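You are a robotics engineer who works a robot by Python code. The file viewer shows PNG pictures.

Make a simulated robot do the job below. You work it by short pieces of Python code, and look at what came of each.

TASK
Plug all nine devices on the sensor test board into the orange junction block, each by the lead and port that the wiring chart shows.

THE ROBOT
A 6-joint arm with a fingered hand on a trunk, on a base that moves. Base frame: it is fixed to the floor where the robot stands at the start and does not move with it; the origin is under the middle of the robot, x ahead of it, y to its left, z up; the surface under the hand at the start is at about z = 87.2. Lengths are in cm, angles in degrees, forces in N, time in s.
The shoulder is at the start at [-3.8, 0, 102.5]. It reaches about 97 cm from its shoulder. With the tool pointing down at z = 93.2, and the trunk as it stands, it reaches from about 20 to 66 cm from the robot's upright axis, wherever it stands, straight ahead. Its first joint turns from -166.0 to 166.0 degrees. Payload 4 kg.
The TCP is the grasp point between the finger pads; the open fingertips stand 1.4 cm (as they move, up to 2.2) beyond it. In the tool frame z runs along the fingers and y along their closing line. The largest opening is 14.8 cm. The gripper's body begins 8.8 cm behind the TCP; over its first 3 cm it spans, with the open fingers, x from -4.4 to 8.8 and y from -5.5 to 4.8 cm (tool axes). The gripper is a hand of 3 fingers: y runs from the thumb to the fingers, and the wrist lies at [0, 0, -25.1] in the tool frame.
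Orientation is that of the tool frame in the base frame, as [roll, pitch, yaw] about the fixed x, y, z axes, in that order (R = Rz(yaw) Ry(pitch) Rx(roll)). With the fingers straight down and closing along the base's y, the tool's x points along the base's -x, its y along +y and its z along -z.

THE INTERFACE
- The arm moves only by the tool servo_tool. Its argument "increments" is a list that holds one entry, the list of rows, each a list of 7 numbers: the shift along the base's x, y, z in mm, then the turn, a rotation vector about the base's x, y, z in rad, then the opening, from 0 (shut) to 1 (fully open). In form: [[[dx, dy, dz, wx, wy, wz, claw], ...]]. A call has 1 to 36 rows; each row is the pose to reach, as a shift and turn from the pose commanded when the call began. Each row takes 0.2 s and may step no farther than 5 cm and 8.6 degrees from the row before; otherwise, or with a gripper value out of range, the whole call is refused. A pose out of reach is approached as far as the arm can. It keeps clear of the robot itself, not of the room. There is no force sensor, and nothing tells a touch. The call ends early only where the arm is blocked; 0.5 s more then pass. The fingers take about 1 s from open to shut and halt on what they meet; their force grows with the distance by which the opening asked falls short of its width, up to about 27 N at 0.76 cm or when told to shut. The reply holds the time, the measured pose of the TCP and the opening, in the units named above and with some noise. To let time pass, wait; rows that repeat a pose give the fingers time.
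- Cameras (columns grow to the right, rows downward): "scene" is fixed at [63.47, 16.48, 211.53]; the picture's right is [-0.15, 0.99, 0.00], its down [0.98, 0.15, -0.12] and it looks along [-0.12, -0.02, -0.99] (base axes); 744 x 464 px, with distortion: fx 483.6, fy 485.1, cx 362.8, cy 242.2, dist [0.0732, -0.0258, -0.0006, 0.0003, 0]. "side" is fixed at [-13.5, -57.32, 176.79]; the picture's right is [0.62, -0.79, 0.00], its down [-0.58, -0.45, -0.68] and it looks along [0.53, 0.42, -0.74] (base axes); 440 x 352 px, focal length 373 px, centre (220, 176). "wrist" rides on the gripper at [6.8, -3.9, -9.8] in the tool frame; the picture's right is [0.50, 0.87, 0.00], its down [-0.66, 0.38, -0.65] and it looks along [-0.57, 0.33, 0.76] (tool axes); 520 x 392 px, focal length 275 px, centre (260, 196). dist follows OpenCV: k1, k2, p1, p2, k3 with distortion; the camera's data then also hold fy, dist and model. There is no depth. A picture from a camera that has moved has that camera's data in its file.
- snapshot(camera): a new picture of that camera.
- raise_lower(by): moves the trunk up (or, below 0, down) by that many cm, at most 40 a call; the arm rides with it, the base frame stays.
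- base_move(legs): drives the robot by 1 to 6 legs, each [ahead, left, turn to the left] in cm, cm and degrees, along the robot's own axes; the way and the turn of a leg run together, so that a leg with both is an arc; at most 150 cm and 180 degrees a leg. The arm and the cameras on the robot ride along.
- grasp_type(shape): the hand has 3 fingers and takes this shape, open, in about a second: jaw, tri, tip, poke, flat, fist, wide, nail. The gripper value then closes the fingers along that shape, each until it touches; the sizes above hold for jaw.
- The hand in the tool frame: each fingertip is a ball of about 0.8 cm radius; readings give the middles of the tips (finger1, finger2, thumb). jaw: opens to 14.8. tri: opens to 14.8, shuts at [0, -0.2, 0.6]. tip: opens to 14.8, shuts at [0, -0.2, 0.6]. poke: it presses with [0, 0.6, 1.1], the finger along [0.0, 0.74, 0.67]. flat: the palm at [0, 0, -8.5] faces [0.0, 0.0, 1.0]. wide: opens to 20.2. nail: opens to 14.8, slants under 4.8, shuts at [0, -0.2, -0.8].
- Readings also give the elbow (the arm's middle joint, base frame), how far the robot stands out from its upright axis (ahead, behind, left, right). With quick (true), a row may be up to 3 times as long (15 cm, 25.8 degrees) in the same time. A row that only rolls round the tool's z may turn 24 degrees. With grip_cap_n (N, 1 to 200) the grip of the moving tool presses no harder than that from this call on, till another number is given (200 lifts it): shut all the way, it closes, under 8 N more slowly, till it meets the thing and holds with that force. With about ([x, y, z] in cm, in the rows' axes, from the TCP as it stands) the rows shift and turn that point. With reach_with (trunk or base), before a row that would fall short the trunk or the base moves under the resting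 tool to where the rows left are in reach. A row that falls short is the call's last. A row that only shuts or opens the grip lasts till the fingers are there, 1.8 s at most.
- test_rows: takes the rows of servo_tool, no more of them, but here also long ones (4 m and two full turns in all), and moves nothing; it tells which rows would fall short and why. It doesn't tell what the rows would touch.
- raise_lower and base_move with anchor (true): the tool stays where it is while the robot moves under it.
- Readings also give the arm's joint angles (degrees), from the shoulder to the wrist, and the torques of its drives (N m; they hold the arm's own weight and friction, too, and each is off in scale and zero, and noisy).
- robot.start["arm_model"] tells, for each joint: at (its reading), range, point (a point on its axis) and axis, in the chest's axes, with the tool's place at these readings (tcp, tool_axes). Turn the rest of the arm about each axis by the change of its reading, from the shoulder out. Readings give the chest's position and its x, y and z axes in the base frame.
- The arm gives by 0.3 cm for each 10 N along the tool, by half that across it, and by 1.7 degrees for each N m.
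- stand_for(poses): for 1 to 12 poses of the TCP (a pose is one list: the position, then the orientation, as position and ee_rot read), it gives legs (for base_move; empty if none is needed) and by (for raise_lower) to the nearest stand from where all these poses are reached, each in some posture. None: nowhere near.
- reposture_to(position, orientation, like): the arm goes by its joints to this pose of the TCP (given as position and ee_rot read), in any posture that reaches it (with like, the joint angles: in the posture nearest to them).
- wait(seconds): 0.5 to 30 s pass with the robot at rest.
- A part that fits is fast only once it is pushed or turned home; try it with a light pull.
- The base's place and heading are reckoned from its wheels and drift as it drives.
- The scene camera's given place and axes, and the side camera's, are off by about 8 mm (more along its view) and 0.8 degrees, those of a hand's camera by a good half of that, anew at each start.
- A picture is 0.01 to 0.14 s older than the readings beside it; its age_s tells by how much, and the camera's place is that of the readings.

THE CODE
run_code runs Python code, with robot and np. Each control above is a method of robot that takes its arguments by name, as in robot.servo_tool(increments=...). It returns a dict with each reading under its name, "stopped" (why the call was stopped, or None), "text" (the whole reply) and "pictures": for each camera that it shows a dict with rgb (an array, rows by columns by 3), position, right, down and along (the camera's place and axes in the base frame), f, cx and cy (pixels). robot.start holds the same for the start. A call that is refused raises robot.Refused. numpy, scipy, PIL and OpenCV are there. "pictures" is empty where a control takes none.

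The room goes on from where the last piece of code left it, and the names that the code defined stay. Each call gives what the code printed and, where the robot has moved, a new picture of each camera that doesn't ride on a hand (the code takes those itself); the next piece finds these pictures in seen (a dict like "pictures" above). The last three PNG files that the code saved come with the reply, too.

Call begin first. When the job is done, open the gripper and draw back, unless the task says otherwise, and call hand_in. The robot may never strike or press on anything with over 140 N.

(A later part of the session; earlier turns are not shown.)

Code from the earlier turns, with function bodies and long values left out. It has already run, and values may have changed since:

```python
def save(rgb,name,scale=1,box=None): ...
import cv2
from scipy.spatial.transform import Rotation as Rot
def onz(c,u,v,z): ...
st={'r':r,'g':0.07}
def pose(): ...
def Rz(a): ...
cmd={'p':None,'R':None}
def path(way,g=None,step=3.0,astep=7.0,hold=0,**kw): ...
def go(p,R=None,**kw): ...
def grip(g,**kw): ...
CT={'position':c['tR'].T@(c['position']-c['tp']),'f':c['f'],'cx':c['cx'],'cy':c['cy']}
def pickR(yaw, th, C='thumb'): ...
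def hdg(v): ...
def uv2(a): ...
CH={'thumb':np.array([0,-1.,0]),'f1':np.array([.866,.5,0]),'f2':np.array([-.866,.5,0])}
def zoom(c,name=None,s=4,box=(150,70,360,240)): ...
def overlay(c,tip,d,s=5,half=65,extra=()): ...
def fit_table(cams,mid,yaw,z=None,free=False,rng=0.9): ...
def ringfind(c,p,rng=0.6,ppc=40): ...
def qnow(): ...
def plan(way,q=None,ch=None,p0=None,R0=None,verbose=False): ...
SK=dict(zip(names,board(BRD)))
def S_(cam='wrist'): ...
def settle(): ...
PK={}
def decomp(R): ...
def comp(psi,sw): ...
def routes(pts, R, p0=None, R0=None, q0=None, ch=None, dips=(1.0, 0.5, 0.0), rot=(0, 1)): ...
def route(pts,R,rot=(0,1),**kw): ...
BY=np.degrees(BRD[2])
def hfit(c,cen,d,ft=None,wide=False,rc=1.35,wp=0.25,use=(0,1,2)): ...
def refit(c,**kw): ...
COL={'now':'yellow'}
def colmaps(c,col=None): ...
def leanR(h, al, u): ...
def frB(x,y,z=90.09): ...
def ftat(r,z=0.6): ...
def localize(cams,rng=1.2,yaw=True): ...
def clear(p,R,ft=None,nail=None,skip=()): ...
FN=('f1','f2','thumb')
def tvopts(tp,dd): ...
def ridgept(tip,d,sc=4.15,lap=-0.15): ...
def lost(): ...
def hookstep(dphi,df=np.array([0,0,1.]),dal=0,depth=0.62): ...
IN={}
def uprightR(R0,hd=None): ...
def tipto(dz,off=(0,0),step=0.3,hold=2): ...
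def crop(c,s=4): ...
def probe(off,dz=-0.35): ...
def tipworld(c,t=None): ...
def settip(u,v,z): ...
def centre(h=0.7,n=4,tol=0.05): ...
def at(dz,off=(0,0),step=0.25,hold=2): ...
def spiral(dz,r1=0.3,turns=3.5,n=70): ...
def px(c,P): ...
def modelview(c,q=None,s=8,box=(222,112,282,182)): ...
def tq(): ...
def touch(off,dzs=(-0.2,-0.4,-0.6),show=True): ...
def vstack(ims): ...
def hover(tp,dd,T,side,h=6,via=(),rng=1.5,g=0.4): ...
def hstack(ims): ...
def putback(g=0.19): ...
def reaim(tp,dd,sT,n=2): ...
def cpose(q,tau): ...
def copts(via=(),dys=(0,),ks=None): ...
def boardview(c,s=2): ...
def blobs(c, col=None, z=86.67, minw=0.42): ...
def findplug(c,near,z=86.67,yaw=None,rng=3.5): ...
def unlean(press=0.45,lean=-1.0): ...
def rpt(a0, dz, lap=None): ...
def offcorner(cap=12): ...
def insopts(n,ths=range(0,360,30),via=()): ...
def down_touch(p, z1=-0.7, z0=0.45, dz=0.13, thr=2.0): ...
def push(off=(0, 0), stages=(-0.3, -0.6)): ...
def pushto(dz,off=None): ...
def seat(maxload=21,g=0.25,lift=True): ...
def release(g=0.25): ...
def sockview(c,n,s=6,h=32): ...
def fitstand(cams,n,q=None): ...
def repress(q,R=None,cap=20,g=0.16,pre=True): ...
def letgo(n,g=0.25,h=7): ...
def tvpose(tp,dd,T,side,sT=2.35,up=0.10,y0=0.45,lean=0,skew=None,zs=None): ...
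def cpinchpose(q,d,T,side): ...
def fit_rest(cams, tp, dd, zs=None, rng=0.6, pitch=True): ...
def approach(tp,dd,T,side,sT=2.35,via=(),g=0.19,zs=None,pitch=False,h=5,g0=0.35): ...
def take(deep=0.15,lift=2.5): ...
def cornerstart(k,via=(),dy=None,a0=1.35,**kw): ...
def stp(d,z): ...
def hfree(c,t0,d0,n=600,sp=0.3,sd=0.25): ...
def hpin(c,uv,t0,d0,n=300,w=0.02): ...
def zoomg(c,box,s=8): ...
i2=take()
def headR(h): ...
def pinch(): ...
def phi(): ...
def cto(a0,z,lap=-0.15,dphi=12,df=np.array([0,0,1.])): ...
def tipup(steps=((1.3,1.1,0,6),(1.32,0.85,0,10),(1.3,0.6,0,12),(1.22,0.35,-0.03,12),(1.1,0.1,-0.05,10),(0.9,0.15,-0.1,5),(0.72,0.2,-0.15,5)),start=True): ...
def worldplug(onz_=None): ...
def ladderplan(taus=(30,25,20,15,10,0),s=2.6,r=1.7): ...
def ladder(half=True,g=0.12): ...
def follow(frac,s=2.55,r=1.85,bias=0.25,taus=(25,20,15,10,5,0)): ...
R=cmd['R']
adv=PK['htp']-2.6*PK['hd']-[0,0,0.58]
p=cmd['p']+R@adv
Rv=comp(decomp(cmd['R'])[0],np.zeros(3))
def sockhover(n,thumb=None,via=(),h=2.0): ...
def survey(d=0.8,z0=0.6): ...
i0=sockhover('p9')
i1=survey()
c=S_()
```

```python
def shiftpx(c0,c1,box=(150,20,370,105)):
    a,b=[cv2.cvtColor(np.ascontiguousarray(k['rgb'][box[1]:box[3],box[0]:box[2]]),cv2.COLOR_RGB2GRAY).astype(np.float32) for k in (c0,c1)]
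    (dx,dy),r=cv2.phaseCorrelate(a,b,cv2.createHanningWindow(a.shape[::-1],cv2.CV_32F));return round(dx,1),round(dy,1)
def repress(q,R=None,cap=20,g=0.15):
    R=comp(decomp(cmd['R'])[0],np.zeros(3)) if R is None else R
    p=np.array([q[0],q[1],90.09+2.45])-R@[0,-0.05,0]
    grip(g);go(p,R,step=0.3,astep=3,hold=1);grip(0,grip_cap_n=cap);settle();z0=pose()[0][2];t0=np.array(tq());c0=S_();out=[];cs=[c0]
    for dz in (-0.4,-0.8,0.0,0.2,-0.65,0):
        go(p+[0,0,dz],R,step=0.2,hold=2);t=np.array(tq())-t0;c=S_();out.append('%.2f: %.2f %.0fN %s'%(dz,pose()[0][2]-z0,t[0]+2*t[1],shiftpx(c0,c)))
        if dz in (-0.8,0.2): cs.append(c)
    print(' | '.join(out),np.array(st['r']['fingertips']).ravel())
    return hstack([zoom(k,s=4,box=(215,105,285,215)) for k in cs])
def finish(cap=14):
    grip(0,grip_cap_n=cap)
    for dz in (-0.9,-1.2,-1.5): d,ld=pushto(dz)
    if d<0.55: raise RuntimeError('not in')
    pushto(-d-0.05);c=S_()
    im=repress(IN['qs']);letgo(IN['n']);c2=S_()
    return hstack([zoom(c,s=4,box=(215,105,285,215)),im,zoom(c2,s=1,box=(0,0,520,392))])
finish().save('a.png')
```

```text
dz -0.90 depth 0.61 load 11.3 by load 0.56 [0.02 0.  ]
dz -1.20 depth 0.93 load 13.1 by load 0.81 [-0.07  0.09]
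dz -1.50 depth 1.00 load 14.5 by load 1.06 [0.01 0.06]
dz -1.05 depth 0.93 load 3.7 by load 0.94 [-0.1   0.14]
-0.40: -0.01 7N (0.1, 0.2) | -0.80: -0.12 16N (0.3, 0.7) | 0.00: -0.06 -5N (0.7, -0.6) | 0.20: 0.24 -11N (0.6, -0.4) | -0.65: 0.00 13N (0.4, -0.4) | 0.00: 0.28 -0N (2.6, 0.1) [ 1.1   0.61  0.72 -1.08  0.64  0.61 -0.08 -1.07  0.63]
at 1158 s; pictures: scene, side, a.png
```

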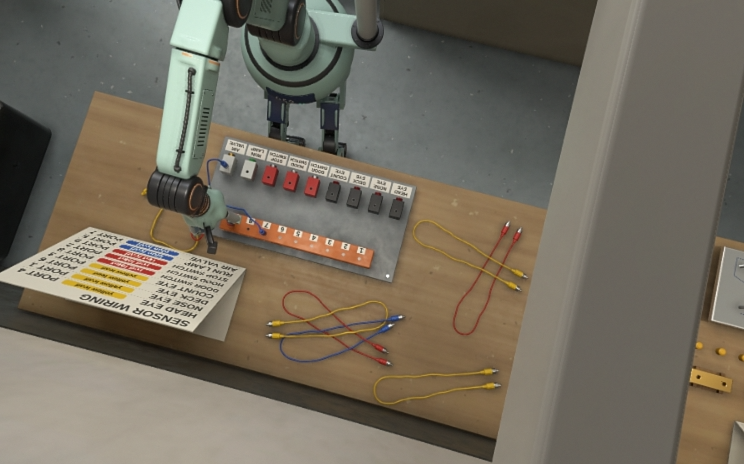

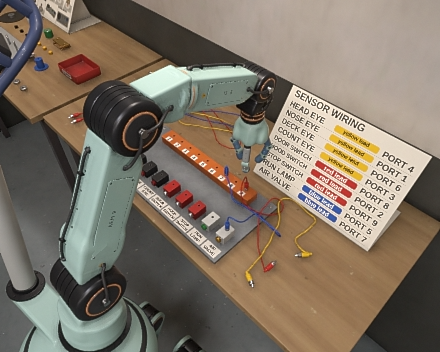

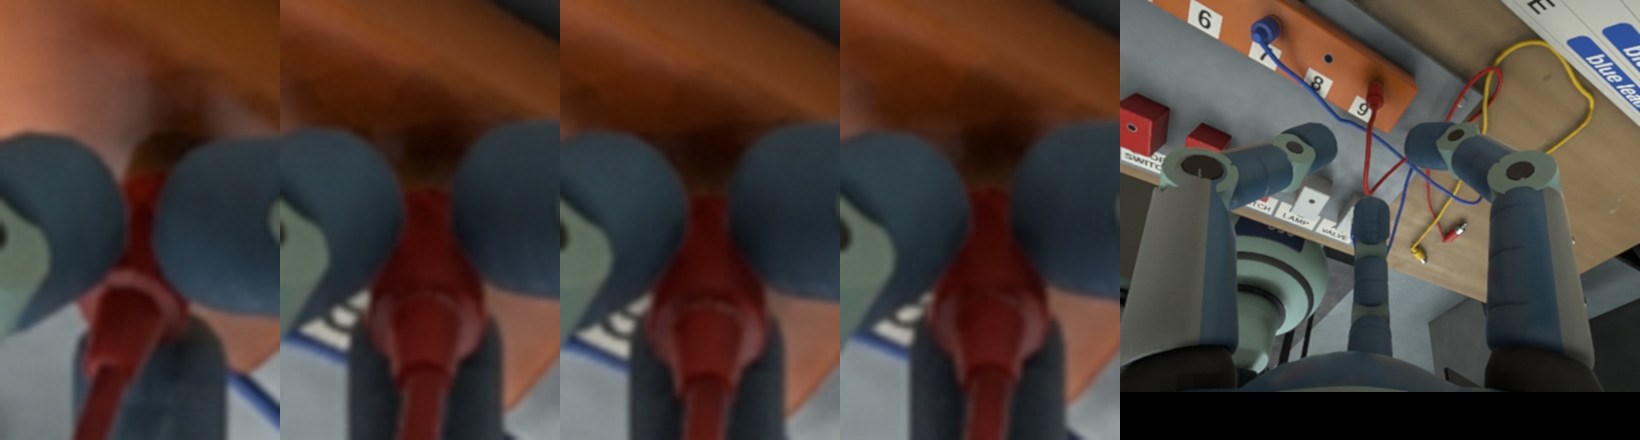

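```python
go([47,-25,104],g=0.8,step=2);go([42,-39,100],hold=1);settle();c=S_();save(zoom(c,s=2,box=(0,0,520,330)),'a.png')
COL['now']='yellow';print(blobs(c));yA=findplug(c,(41,-45));COL['now']='red';print(blobs(c))
```

```text
[(array([ 42.16, -44.01,  86.67]), (309, 103), 117), (array([ 27.37, -36.04,  86.67]), (179, 192), 15)]
plug [ 40.07 -42.06  86.67] 135.3 0.76
[]
at 1161 s; pictures: scene, side, a.png
```

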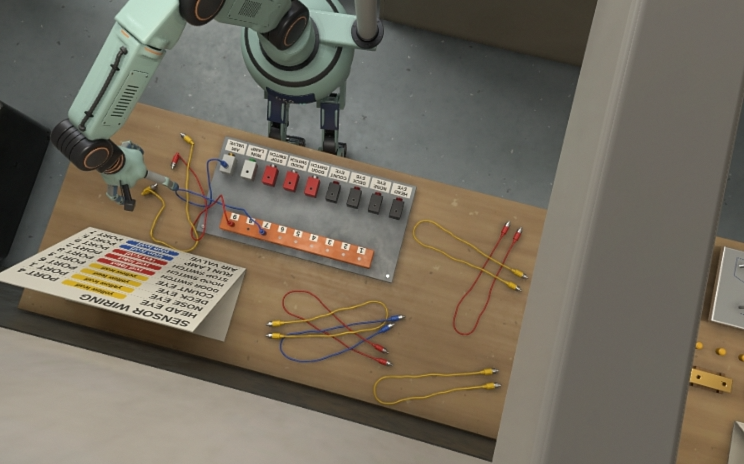

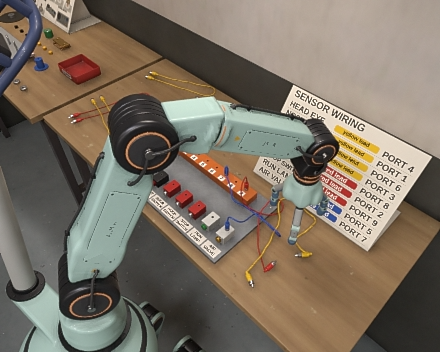

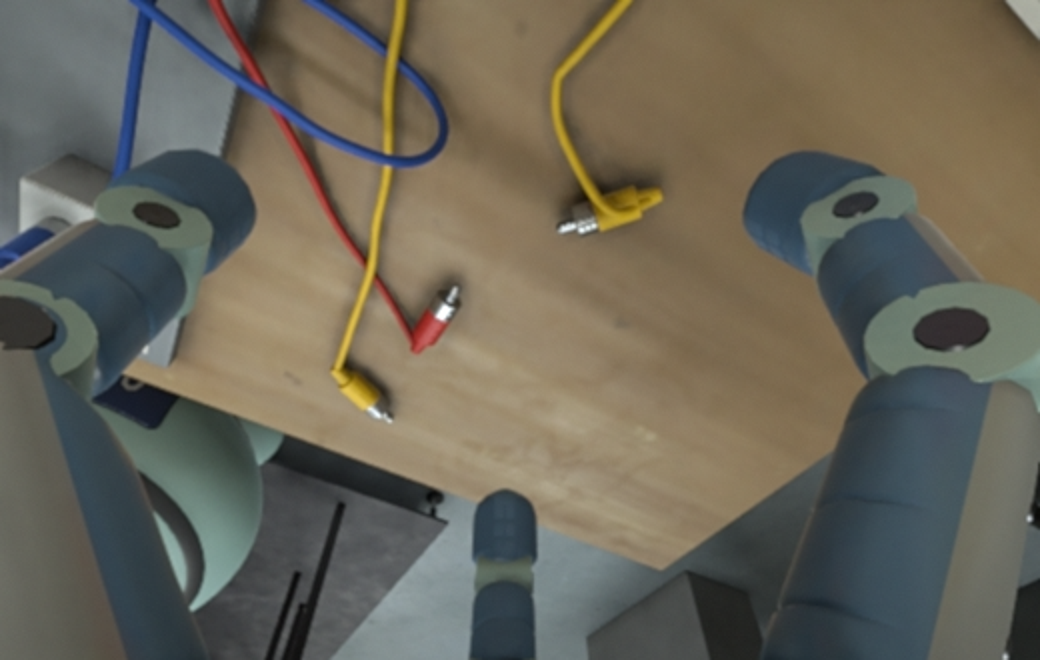

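```python
COL['now']='yellow'
def fpose(tp,dd,C,s=1.5):
    R=pickR(hdg(dd),0,C);cen=tp-(s-0.81)*dd;cen[2]=tp[2];return cen-R@[0,0,0.7],R
tp,dd=yA
for C in FN:
    p,R=fpose(tp,dd,C);w,Q,d_=routes([p+[0,0,5]],R);print(C,(round(d_),Q[-1].round()) if w else None)
def fpick(tp,dd,C,g=0.17,s=1.5):
    z=tp[2];p,R=fpose(tp,dd,C,s);route([p+[0,0,5]],R,g=0.35,grip_cap_n=5)
    for hh in (4,2.2):
        go(p+[0,0,hh],R,hold=2);settle();c=S_();tp,dd,sc=fit_table([c],tp-2.7*dd,hdg(dd),z,rng=0.6);print(tp,hdg(dd),sc);p,R=fpose(tp,dd,C,s)
    i0=overlay(c,tp,dd,s=4,half=60)
    go(p+[0,0,2.0],R,g=g,hold=1);go(p,R,step=0.4,hold=2);c1=S_();grip(0,grip_cap_n=2);grip(0,grip_cap_n=6);print(st['r']['fingertips'])
    go(p+[0,0,0.4],R,step=0.25);go(p+[0,0,2],R,step=0.6,hold=1);c=S_();PK.update(p=p,R=R,tp=tp,dd=dd)
    return hstack([i0,zoom(c1,s=3,box=(170,70,330,230)),hfit(c,R.T@(tp-2.4*dd-p),R.T@dd,rc=1.35,wide=True,wp=0.05)])
fpick(tp,dd,'thumb').save('a.png');print(qnow())
```

```text
f1 (172, array([  36.,   19.,   97.,    8.,   56., -116.]))
f2 (-68, array([ 36.,  19.,  97.,   8.,  56., 124.]))
thumb (52, array([36., 19., 97.,  8., 56.,  4.]))
[ 39.99 -41.84  86.67] 135.14901594259553 0.6783808082790159
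[ 40.07 -41.98  86.67] 133.97600478736254 0.684160445516311
[[1.0, 0.59, 0.25], [-1.59, 0.98, 0.47], [-0.03, -0.61, 0.52]]
hfit tip [1.07 0.21 0.56] dir [ 0.31 -0.88 -0.37] phi 111.4 score 0.30 dist [1.22 1.87 1.79] s [ 0.43  0.89 -0.12]
[36.  20.5 99.5  8.1 51.6  5.1]
at 1172 s; pictures: scene, side, a.png
```

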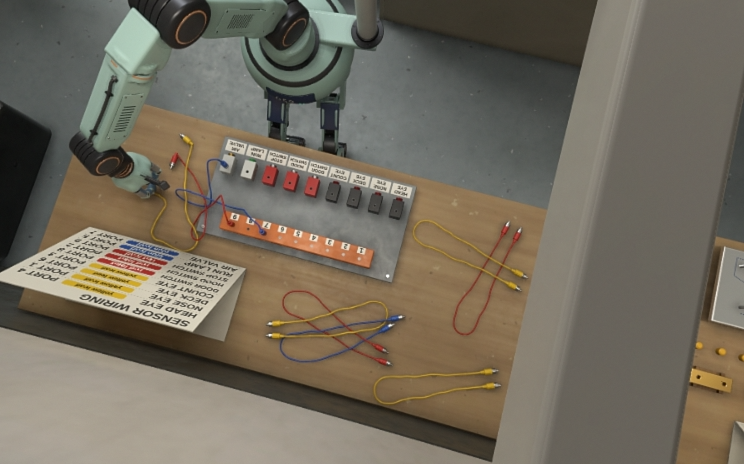

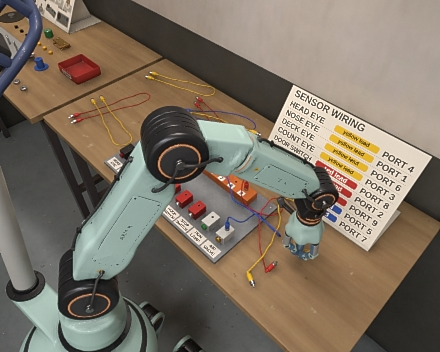

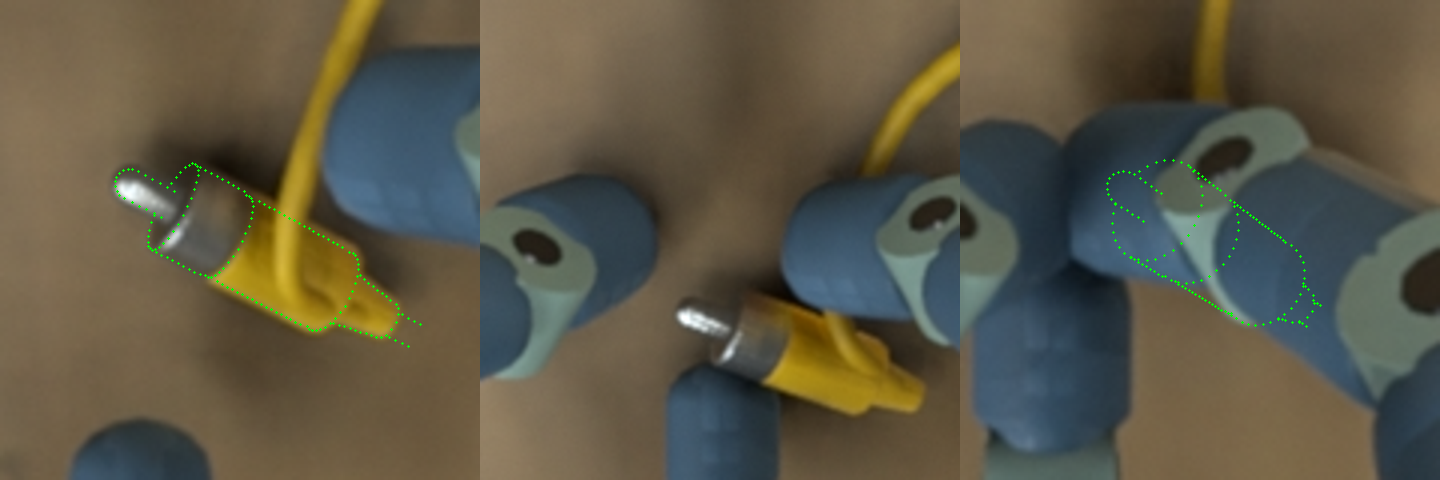

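```python
R=cmd['R'];route([[40,-45,90.5]],Rz(70)@R,step=0.6,astep=5);route([[37,-49,90]],Rz(110)@R,step=0.6,astep=5);print(st['r']['fingertips']);c=S_()
hstack([zoom(c,s=2,box=(130,40,460,330)),zoom(S_('side'),s=5,box=(250,185,370,300))]).save('a.png')
```

```text
[[0.66, 0.54, 0.62], [-0.95, 0.6, 0.37], [-0.03, -0.31, 0.58]]
at 1178 s; pictures: scene, side, a.png
```

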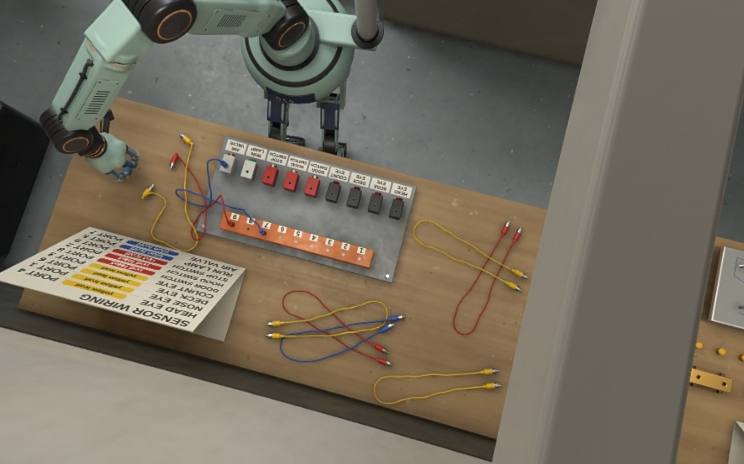

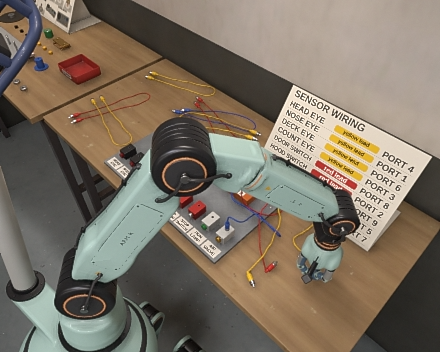

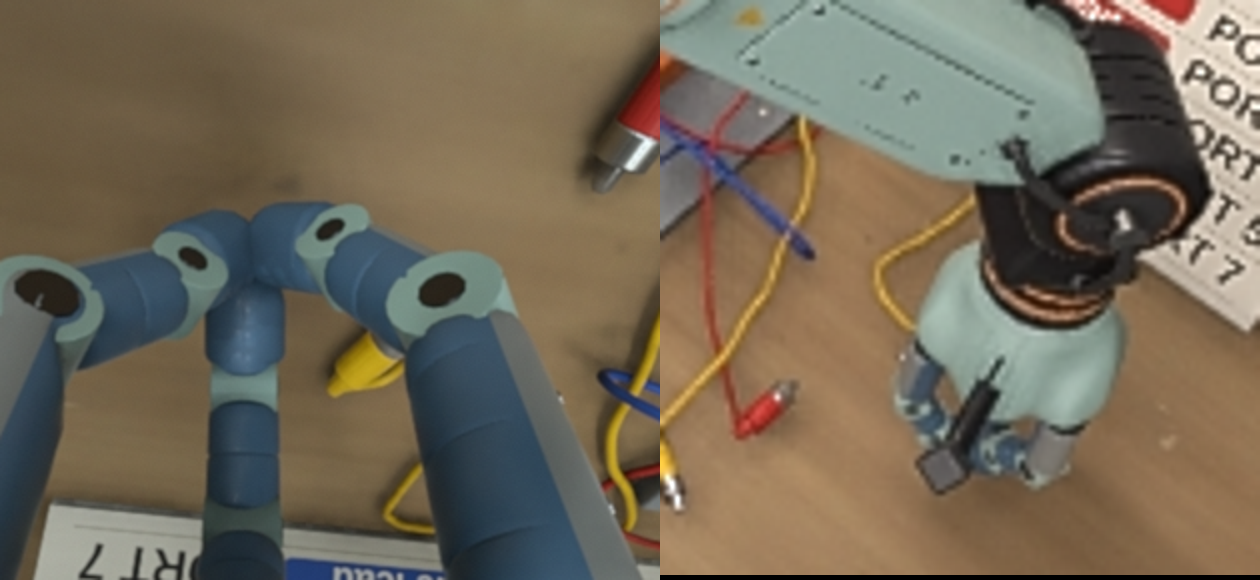

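```python
go([40,-46,96],g=0.5,step=1.5,hold=1);settle();c=S_();tp,dd=findplug(c,(42,-44),rng=5);tvopts(tp,dd)
hstack([overlay(c,tp,dd,s=4,half=60),zoom(c,s=1,box=(0,0,520,392))]).save('a.png')
```

```text
plug [ 40.17 -42.81  86.67] 150.2 0.76
f1 1 cam az 138 (8.03, 'chart', 19) (-254, np.float64(150.0))
f1 -1 cam az -22 (9.25, 'chart', 9) (-54, np.float64(-51.0))
f2 1 cam az -102 (8.03, 'chart', 5) (-134, np.float64(30.0))
f2 -1 cam az 98 (9.25, 'chart', 16) no route
thumb 1 cam az 18 (8.03, 'chart', 12) (-14, np.float64(-90.0))
thumb -1 cam az -142 (8.16, 'chart', 22) (-174, np.float64(69.0))
at 1180 s; pictures: scene, side, a.png
```

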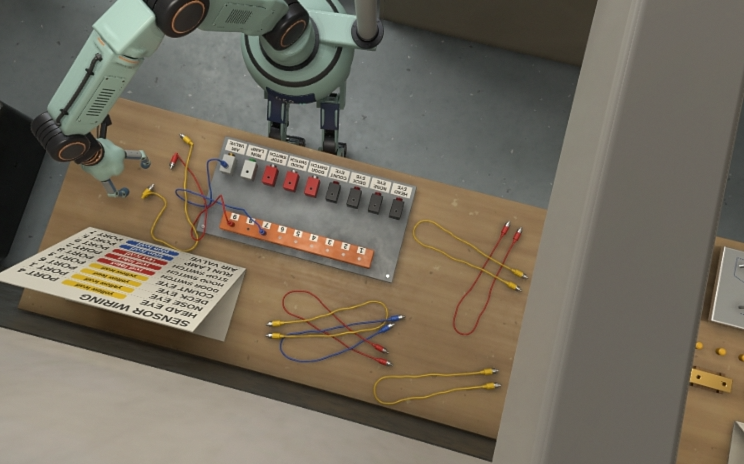

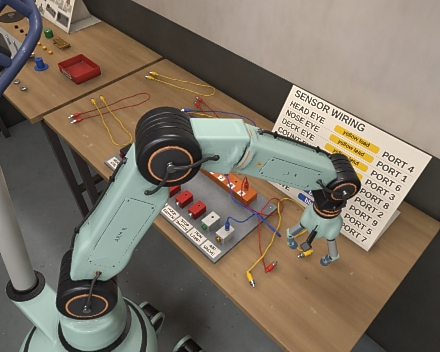

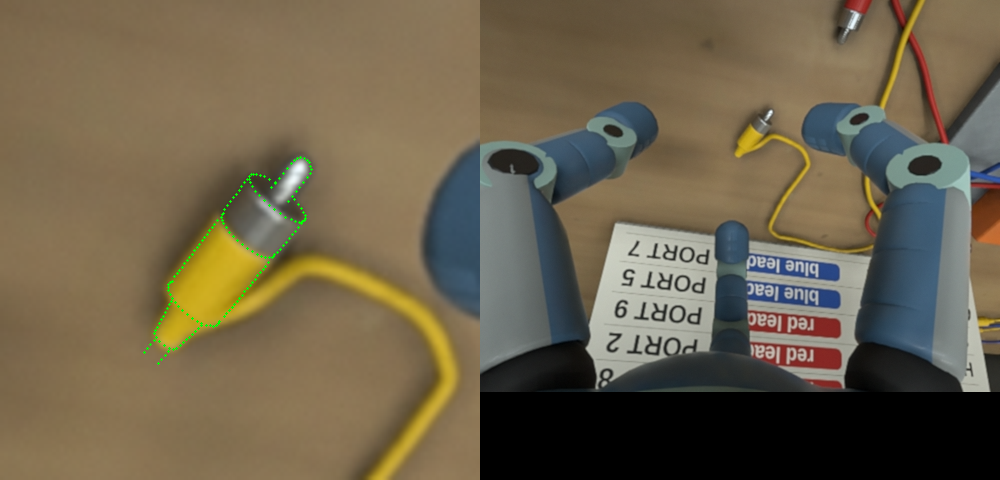

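```python
p,R=tvpose(tp,dd,'thumb',-1,sT=0.5,up=0.25,y0=0.6,skew=0)
route([p+[0,0,5]],R,g=0.15,grip_cap_n=3);go(p+[0,0,2],R,hold=2);settle();c=S_();tp,dd,s=fit_table([c],tp-2.7*dd,hdg(dd),rng=0.6);print(tp,hdg(dd),s)
p,R=tvpose(tp,dd,'thumb',-1,sT=0.5,up=0.25,y0=0.65,skew=0);go(p+[0,0,1.5],R,hold=1);go(p,R,step=0.3,hold=1);c1=S_();print(pose()[0]-cmd['p'])
piv=tp-4.0*dd;way=[]
for k in range(1,13):
    Q=Rz(10*k);way.append((piv+Q@(p-piv)+np.array([-1.5,-1.0,0])*k/12,Q@R))
print(plan(way)[0]);path(way[:6],step=0.3,astep=3);c2=S_();path(way[6:],step=0.3,astep=3);c3=S_()
hstack([zoom(k,s=2,box=(150,40,370,280)) for k in (c1,c2,c3)]).save('a.png')
```

```text
[ 40.2  -42.72  86.67] 150.76292358792745 0.7085183905616215
[-0.   -0.01 -0.01]
None
at 1201 s; pictures: scene, side, a.png
```

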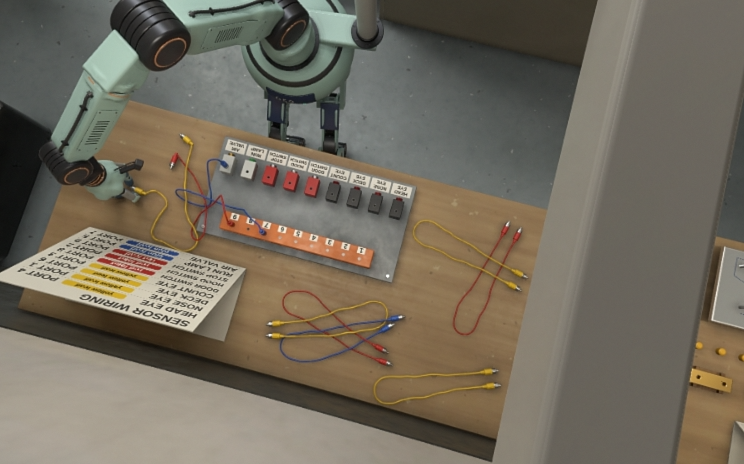

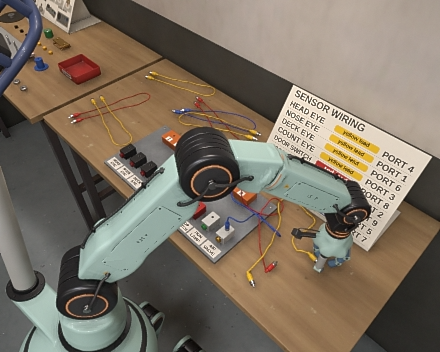

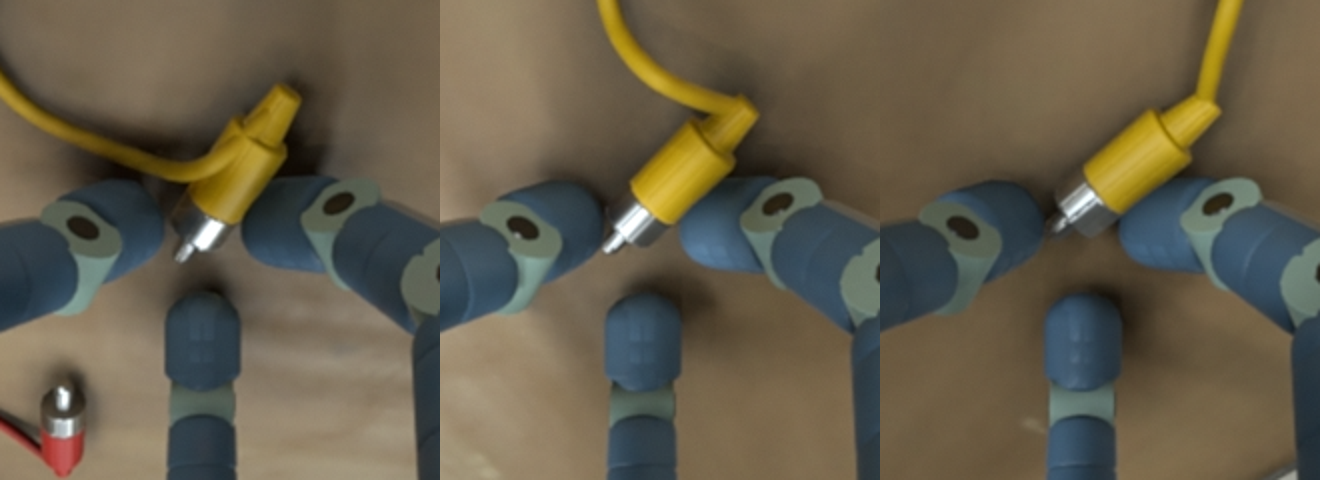

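```python
grip(0.22);go(cmd['p']+[0,0,5],step=1,g=0.35,hold=1);settle();c=S_();tp,dd=findplug(c,(41,-47.5),rng=5);tvopts(tp,dd)
def leanpose(p,R,T,lean):
    e=R@CH[T];Q=Rot.from_rotvec(np.cross(e,R[:,2])*np.radians(lean)).as_matrix();piv=p+R@(2.0*CH[T]+[0,0,0.6]);return piv+Q@(p-piv),Q@R
def utoff():
    ft=np.array(st['r']['fingertips']);s=(PK['htp']-ft)@PK['hd'];iT=FN.index(PK['T']);o=sorted(s[i] for i in range(3) if i!=iT);return s[iT]-o[0],s[iT],o[0],o[1]
def take(lean=6,cap=6,lift=2.0,dy0=0.15):
    p,R,tp,dd,T=[PK[k] for k in ('p','R','tp','dd','T')];p=p-R@(dy0*CH[T])
    p1,R1=leanpose(p,R,T,lean);go(p1+[0,0,0.3],R1,astep=3);go(p1-[0,0,0.2],R1,hold=2,step=0.3);e=pose()[0]-cmd['p']
    grip(0,grip_cap_n=2);f1=np.array(st['r']['fingertips'])
    p2,R2=leanpose(p,R,T,-1);go(p2-[0,0,0.35],R2,step=0.3,astep=2,hold=2);e2=pose()[0]-cmd['p'];grip(0,grip_cap_n=cap)
    print('press %.2f %.2f'%(e[2],e2[2]),'cap2',f1[:,:2].ravel(),'cap',np.array(st['r']['fingertips'])[:,:2].ravel())
    go(p2+[0,0,0.4],R2,step=0.25);go(p+[0,0,lift],R,step=0.6,hold=2);c=S_();PK['c']=c
    if lost(): raise RuntimeError('plug lost')
    im=hfit(c,R.T@(tp-2.4*dd-p),R.T@dd,rc=1.33,wide=True,wp=0.12);print('U-T offset %.2f (T %.2f U %.2f L %.2f)'%utoff(),'pinch s %.2f off %.2f gap %.2f'%pinch());return im
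i1=approach(tp,dd,'thumb',1,sT=2.25,g=0.2);i2=take();hstack([i1,i2]).save('a.png')
```

```text
Traceback (most recent call last):
  File "code203", line 1, in <module>
    grip(0.22);go(cmd['p']+[0,0,5],step=1,g=0.35,hold=1);settle();c=S_();tp,dd=findplug(c,(41,-47.5),rng=5);tvopts(tp,dd)
                                                                               ~~~~~~~~^^^^^^^^^^^^^^^^^^^^
  File "code136", line 15, in findplug
    m=B[0][0];fun=lambda x:(np.array([x[0],x[1],z])+2.7*uv2(x[2]*20),uv2(x[2]*20))
      ~^^^
IndexError: list index out of range
at 1204 s; pictures: scene, side
```

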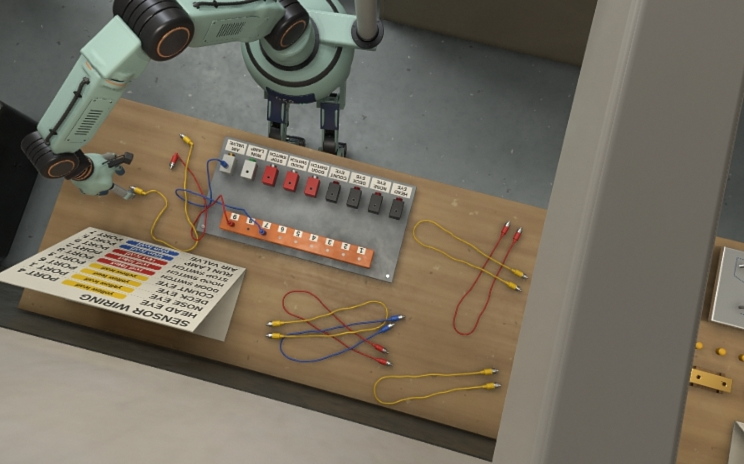

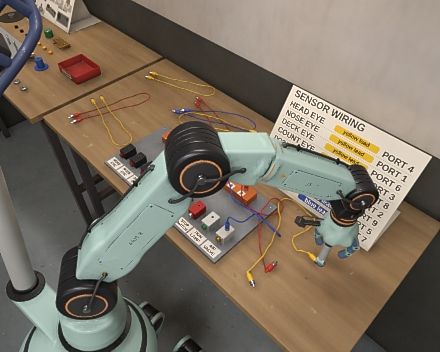

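```python
tp,dd=findplug(c3,(41,-47.5),rng=5);tvopts(tp,dd)
def leanpose(p,R,T,lean):
    e=R@CH[T];Q=Rot.from_rotvec(np.cross(e,R[:,2])*np.radians(lean)).as_matrix();piv=p+R@(2.0*CH[T]+[0,0,0.6]);return piv+Q@(p-piv),Q@R
def utoff():
    ft=np.array(st['r']['fingertips']);s=(PK['htp']-ft)@PK['hd'];iT=FN.index(PK['T']);o=sorted(s[i] for i in range(3) if i!=iT);return s[iT]-o[0],s[iT],o[0],o[1]
def take(lean=6,cap=6,lift=2.0,dy0=0.15):
    p,R,tp,dd,T=[PK[k] for k in ('p','R','tp','dd','T')];p=p-R@(dy0*CH[T])
    p1,R1=leanpose(p,R,T,lean);go(p1+[0,0,0.3],R1,astep=3);go(p1-[0,0,0.2],R1,hold=2,step=0.3);e=pose()[0]-cmd['p']
    grip(0,grip_cap_n=2);f1=np.array(st['r']['fingertips'])
    p2,R2=leanpose(p,R,T,-1);go(p2-[0,0,0.35],R2,step=0.3,astep=2,hold=2);e2=pose()[0]-cmd['p'];grip(0,grip_cap_n=cap)
    print('press %.2f %.2f'%(e[2],e2[2]),'cap2',f1[:,:2].ravel(),'cap',np.array(st['r']['fingertips'])[:,:2].ravel())
    go(p2+[0,0,0.4],R2,step=0.25);go(p+[0,0,lift],R,step=0.6,hold=2);c=S_();PK['c']=c
    if lost(): raise RuntimeError('plug lost')
    im=hfit(c,R.T@(tp-2.4*dd-p),R.T@dd,rc=1.33,wide=True,wp=0.12);print('U-T offset %.2f (T %.2f U %.2f L %.2f)'%utoff(),'pinch s %.2f off %.2f gap %.2f'%pinch());return im
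i1=approach(tp,dd,'thumb',1,sT=2.25,g=0.2);i2=take();hstack([i1,i2]).save('a.png')
```

```text
Traceback (most recent call last):
  File "code204", line 1, in <module>
    tp,dd=findplug(c3,(41,-47.5),rng=5);tvopts(tp,dd)
          ~~~~~~~~^^^^^^^^^^^^^^^^^^^^^
  File "code136", line 15, in findplug
    m=B[0][0];fun=lambda x:(np.array([x[0],x[1],z])+2.7*uv2(x[2]*20),uv2(x[2]*20))
      ~^^^
IndexError: list index out of range
at 1204 s; pictures: none, as the robot has not moved
```

```python
print(COL,blobs(c3),blobs(c))
h=cv2.cvtColor(np.ascontiguousarray(c3['rgb']),cv2.COLOR_RGB2HSV_FULL).astype(float);print(h[118,278]*[360/256,1/255,1],h[112,285]*[360/256,1/255,1],h[60,200]*[360/256,1/255,1])
hstack([zoom(c,s=1,box=(0,0,520,392)),np.dstack([(colmaps(c3)[0]*255).astype(np.uint8)]*3)]).save('a.png')
```

```text
{'now': 'yellow'} [] []
[ 46.41   0.62 203.  ] [ 46.41   0.63 204.  ] [ 36.56   0.37 111.  ]
at 1204 s; pictures: a.png
```

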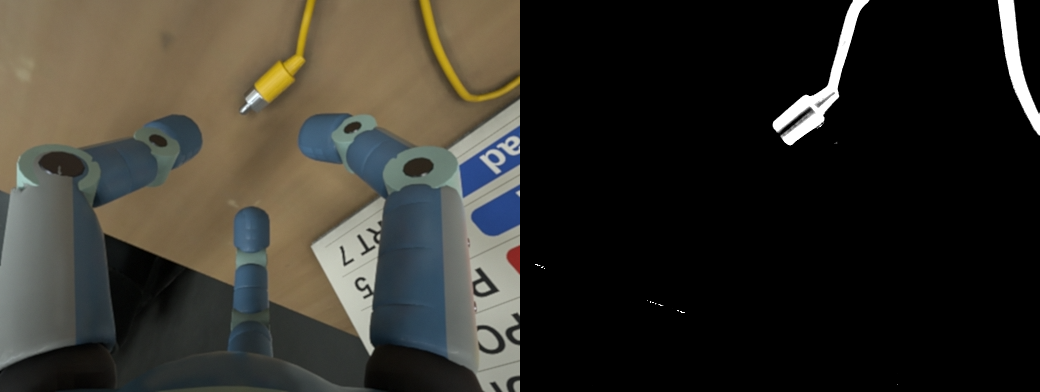

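```python
def colmaps(c,col=None):
    col=col or COL['now']
    h=cv2.cvtColor(np.ascontiguousarray(c['rgb']),cv2.COLOR_RGB2HSV_FULL).astype(float);H=h[...,0]*360/256;Sa=h[...,1]/255
    h0,w,s0={'yellow':(47,9,0.58),'red':(2,11,0.48),'blue':(224,9,0.5)}[col]
    dh=np.abs((H-h0+180)%360-180)
    m=np.clip((w+2-dh)/4,0,1)*np.clip((Sa-s0+0.06)/0.12,0,1)
    metal=np.clip((0.42-Sa)/0.15,0,1)
    return m,metal
tp,dd=findplug(c,(41,-47.5),rng=5);tvopts(tp,dd)
def leanpose(p,R,T,lean):
    e=R@CH[T];Q=Rot.from_rotvec(np.cross(e,R[:,2])*np.radians(lean)).as_matrix();piv=p+R@(2.0*CH[T]+[0,0,0.6]);return piv+Q@(p-piv),Q@R
def utoff():
    ft=np.array(st['r']['fingertips']);s=(PK['htp']-ft)@PK['hd'];iT=FN.index(PK['T']);o=sorted(s[i] for i in range(3) if i!=iT);return s[iT]-o[0],s[iT],o[0],o[1]
def take(lean=6,cap=6,lift=2.0,dy0=0.15):
    p,R,tp,dd,T=[PK[k] for k in ('p','R','tp','dd','T')];p=p-R@(dy0*CH[T])
    p1,R1=leanpose(p,R,T,lean);go(p1+[0,0,0.3],R1,astep=3);go(p1-[0,0,0.2],R1,hold=2,step=0.3);e=pose()[0]-cmd['p']
    grip(0,grip_cap_n=2);f1=np.array(st['r']['fingertips'])
    p2,R2=leanpose(p,R,T,-1);go(p2-[0,0,0.35],R2,step=0.3,astep=2,hold=2);e2=pose()[0]-cmd['p'];grip(0,grip_cap_n=cap)
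    print('press %.2f %.2f'%(e[2],e2[2]),'cap2',f1[:,:2].ravel(),'cap',np.array(st['r']['fingertips'])[:,:2].ravel())
    go(p2+[0,0,0.4],R2,step=0.25);go(p+[0,0,lift],R,step=0.6,hold=2);c=S_();PK['c']=c
    if lost(): raise RuntimeError('plug lost')
    im=hfit(c,R.T@(tp-2.4*dd-p),R.T@dd,rc=1.33,wide=True,wp=0.12);print('U-T offset %.2f (T %.2f U %.2f L %.2f)'%utoff(),'pinch s %.2f off %.2f gap %.2f'%pinch());return im
i1=approach(tp,dd,'thumb',1,sT=2.25,g=0.2);i2=take();hstack([i1,i2]).save('a.png')
```

```text
plug [ 41.84 -48.78  86.67] -104.6 0.82
f1 1 cam az 138 (8.36, 'chart', 2) (-85, np.float64(42.0))
f1 -1 cam az -22 (8.97, 'chart', 16) (115, np.float64(-158.0))
f2 1 cam az -102 (8.36, 'chart', 9) (35, np.float64(-78.0))
f2 -1 cam az 98 (7.02, 'chart', 22) (-125, np.float64(82.0))
thumb 1 cam az 18 (8.36, 'chart', 16) (-205, np.float64(162.0))
thumb -1 cam az -142 (8.97, 'chart', 9) (-5, np.float64(-38.0))
5cm [ 41.7  -48.88  86.67] -105.7 -0.0 0.79
2.0 [ 41.72 -48.91  86.67] -105.1 -0.0 0.73 off [-0.01 -0.03  0.  ] (8.46, 'chart', 16)
0.4 [ 41.56 -48.99  86.67] -105.1 -0.0 0.76 off [-0.16 -0.08  0.  ] (8.59, 'chart', 16)
press 0.28 0.36 cap2 [ 1.21  0.78 -1.56  0.86 -0.01 -1.73] cap [ 1.2   0.68 -1.45  0.97  0.   -1.79]
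hfit tip [ 2.51 -0.93  0.89] dir [ 0.99 -0.16  0.01] phi 89.5 score 0.70 dist [1.41 1.38 1.19] s [1.56 4.16 2.31]
U-T offset 0.75 (T 2.31 U 1.56 L 4.16) pinch s 1.94 off 0.36 gap 2.61
at 1224 s; pictures: scene, side, a.png
```

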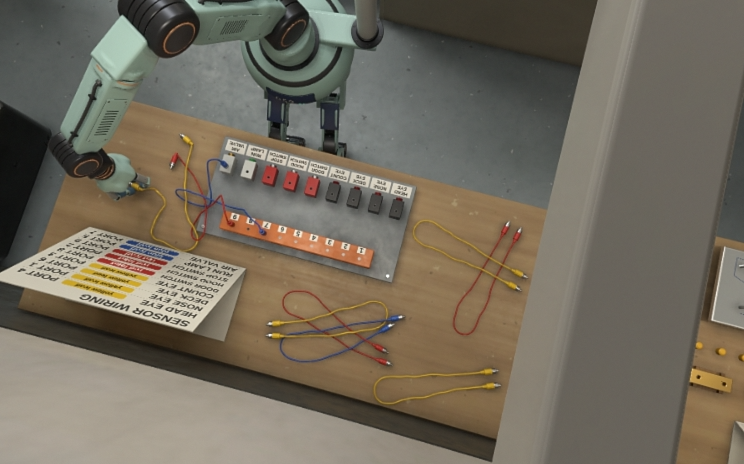

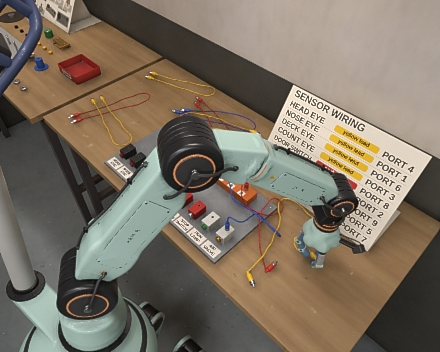

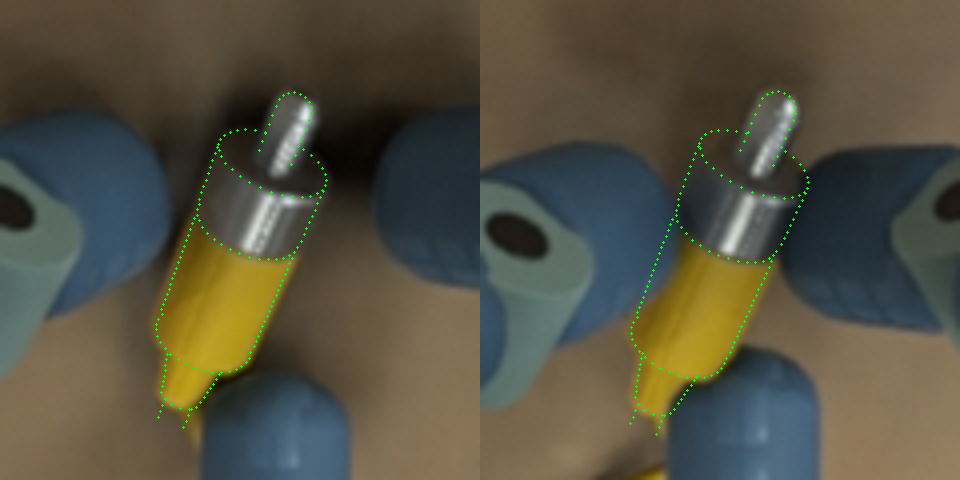

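```python
p,R=PK['p']-PK['R']@(0.15*CH['thumb']),PK['R'];go(p+[0,0,0.4],R,step=0.6);go(p-[0,0,0.1],R,step=0.2,hold=2);print(pose()[0]-cmd['p'])
for cap in (10,14,20):
    grip(0,grip_cap_n=cap);settle();print(cap,np.array(st['r']['fingertips']).ravel(),(pose()[0]-cmd['p'])[2])
c=S_();i1=refit(c,rc=1.3,wp=0.12)
grip(0,grip_cap_n=6);print(np.array(st['r']['fingertips']).ravel());go(p+[0,0,0.4],R,step=0.25);go(p+[0,0,2],R,step=0.6,hold=2);c=S_();print(np.array(st['r']['fingertips']).ravel())
i2=refit(c,rc=1.33,wp=0.12,wide=True);print('U-T offset %.2f (T %.2f U %.2f L %.2f)'%utoff(),'pinch s %.2f off %.2f gap %.2f'%pinch());hstack([i1,i2]).save('a.png')
```

```text
[0.03 0.17 0.19]
10 [ 1.11  0.47  0.47 -1.33  0.77  0.5   0.05 -1.68  0.48] 0.1799999999999926
14 [ 1.02  0.59  0.45 -1.22  0.66  0.5   0.05 -1.68  0.48] 0.1799999999999926
20 [ 0.95  0.49  0.39 -1.14  0.71  0.5  -0.03 -1.57  0.48] 0.1799999999999926
hfit tip [ 2.54 -1.    0.82] dir [ 0.99 -0.16 -0.01] phi 90.6 score 0.69 dist [1.3  1.23 1.04] s [1.81 3.91 2.44]
[ 1.06  0.55  0.49 -1.34  0.6   0.51 -0.02 -1.72  0.51]
[ 1.1   0.64  0.47 -1.33  0.83  0.51 -0.06 -1.8   0.58]
hfit tip [ 2.59 -1.05  0.91] dir [ 0.98 -0.18  0.01] phi 89.3 score 0.68 dist [1.45 1.45 1.26] s [1.78 4.21 2.48]
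U-T offset 0.69 (T 2.48 U 1.78 L 4.21) pinch s 2.13 off 0.36 gap 2.70
at 1233 s; pictures: scene, side, a.png
```

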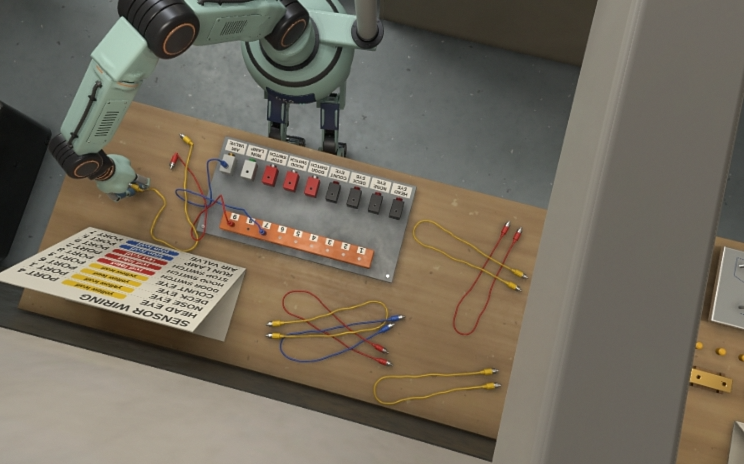

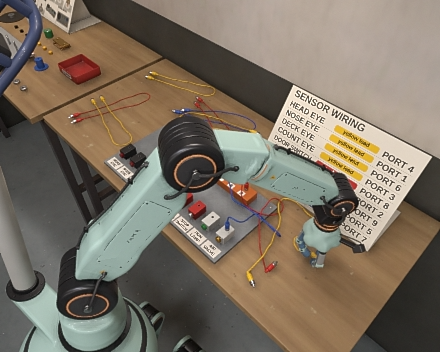

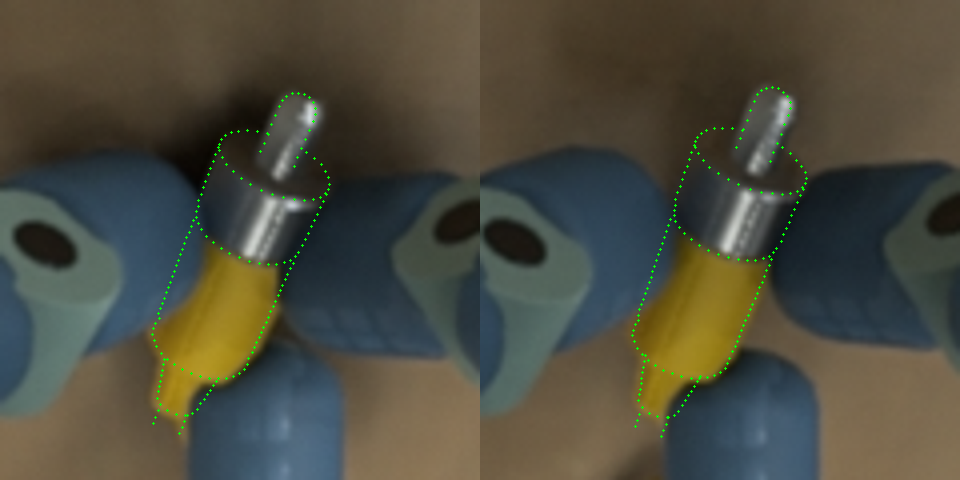

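```python
ED={}
def edgeframe():
    ft=np.array(st['r']['fingertips']);iT=FN.index(PK['T']);s=(PK['htp']-ft)@PK['hd'];o=sorted([i for i in range(3) if i!=iT],key=lambda i:s[i]);iU,iL=o
    m=(ft[iT]+ft[iU])/2;e=ft[iU]-ft[iT];e[2]=0;e/=np.linalg.norm(e);f=np.cross(e,[0,0,1.]);f*=np.sign(f@PK['hd'])
    ED.update(m=m,f=f,iL=iL,iU=iU,iT=iT);print('L behind the pinch by %.2f'%((m-ft[iL])@f))
def epose(th,e,up=0.0):
    W,h=ED['W'],ED['h'];R=leanR(h+180,th,-ED['f'][:2]);return W+uv2(h)*e+[0,0,0.8+up]-R@ED['m'],R
def esched(th): return min(1.0,2.2*np.cos(np.radians(th))-0.88)
def edgeopts(W,h,via=(),thmax=50):
    ED.update(W=W,h=h);p,R=epose(0,1.0);w,Q,d=routes(list(via)+[p+[0,0,3]],R)
    if not w: print('no route');return
    way=[epose(t,esched(t)) for t in range(0,thmax+1,5)];bad,Q2=plan(way,Q[-1],None,p+[0,0,3],R)
    print(round(d),Q[-1].round(),bad,Q2[-1].round(),[clear(*w_,skip=('block',))[:2] for w_ in way[::5]],[clear(*w_)[0] for w_ in way[::2]])
edgeframe()
for ey in (-2,0,2): edgeopts(frB(-3.1,ey),BY,via=[[40,-30,103],[40,-8,100]])
```

```text
L behind the pinch by 2.28
82 [-11.  14.  99.  -2.  57. 135.] limit [-17.13   5.12 126.41 -56.18  17.49 189.76] [ -22.    7.  140. -133.   34.  270.] [(1.37, 'plug p7'), (2.0, 'plug p7'), (1.0, 'board')] [-0.05, -0.05, -0.05, -0.05, -0.04, -0.04]
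82 [-14.  15.  97.  -3.  58. 137.] limit [-18.78   7.04 121.06 -37.4   22.89 172.56] [ -25.    8.  138. -128.   35.  267.] [(2.97, 'plug p7'), (2.09, 'board'), (1.0, 'board')] [-0.05, -0.05, -0.05, -0.05, -0.04, -0.04]
82 [-16.  16.  96.  -3.  58. 140.] limit [-21.45   8.24 119.42 -38.9   24.53 175.99] [ -28.    9.  136. -123.   36.  264.] [(2.99, 'board'), (2.09, 'board'), (1.0, 'board')] [-0.05, -0.05, -0.05, -0.05, -0.04, -0.04]
at 1233 s; pictures: none, as the robot has not moved
```

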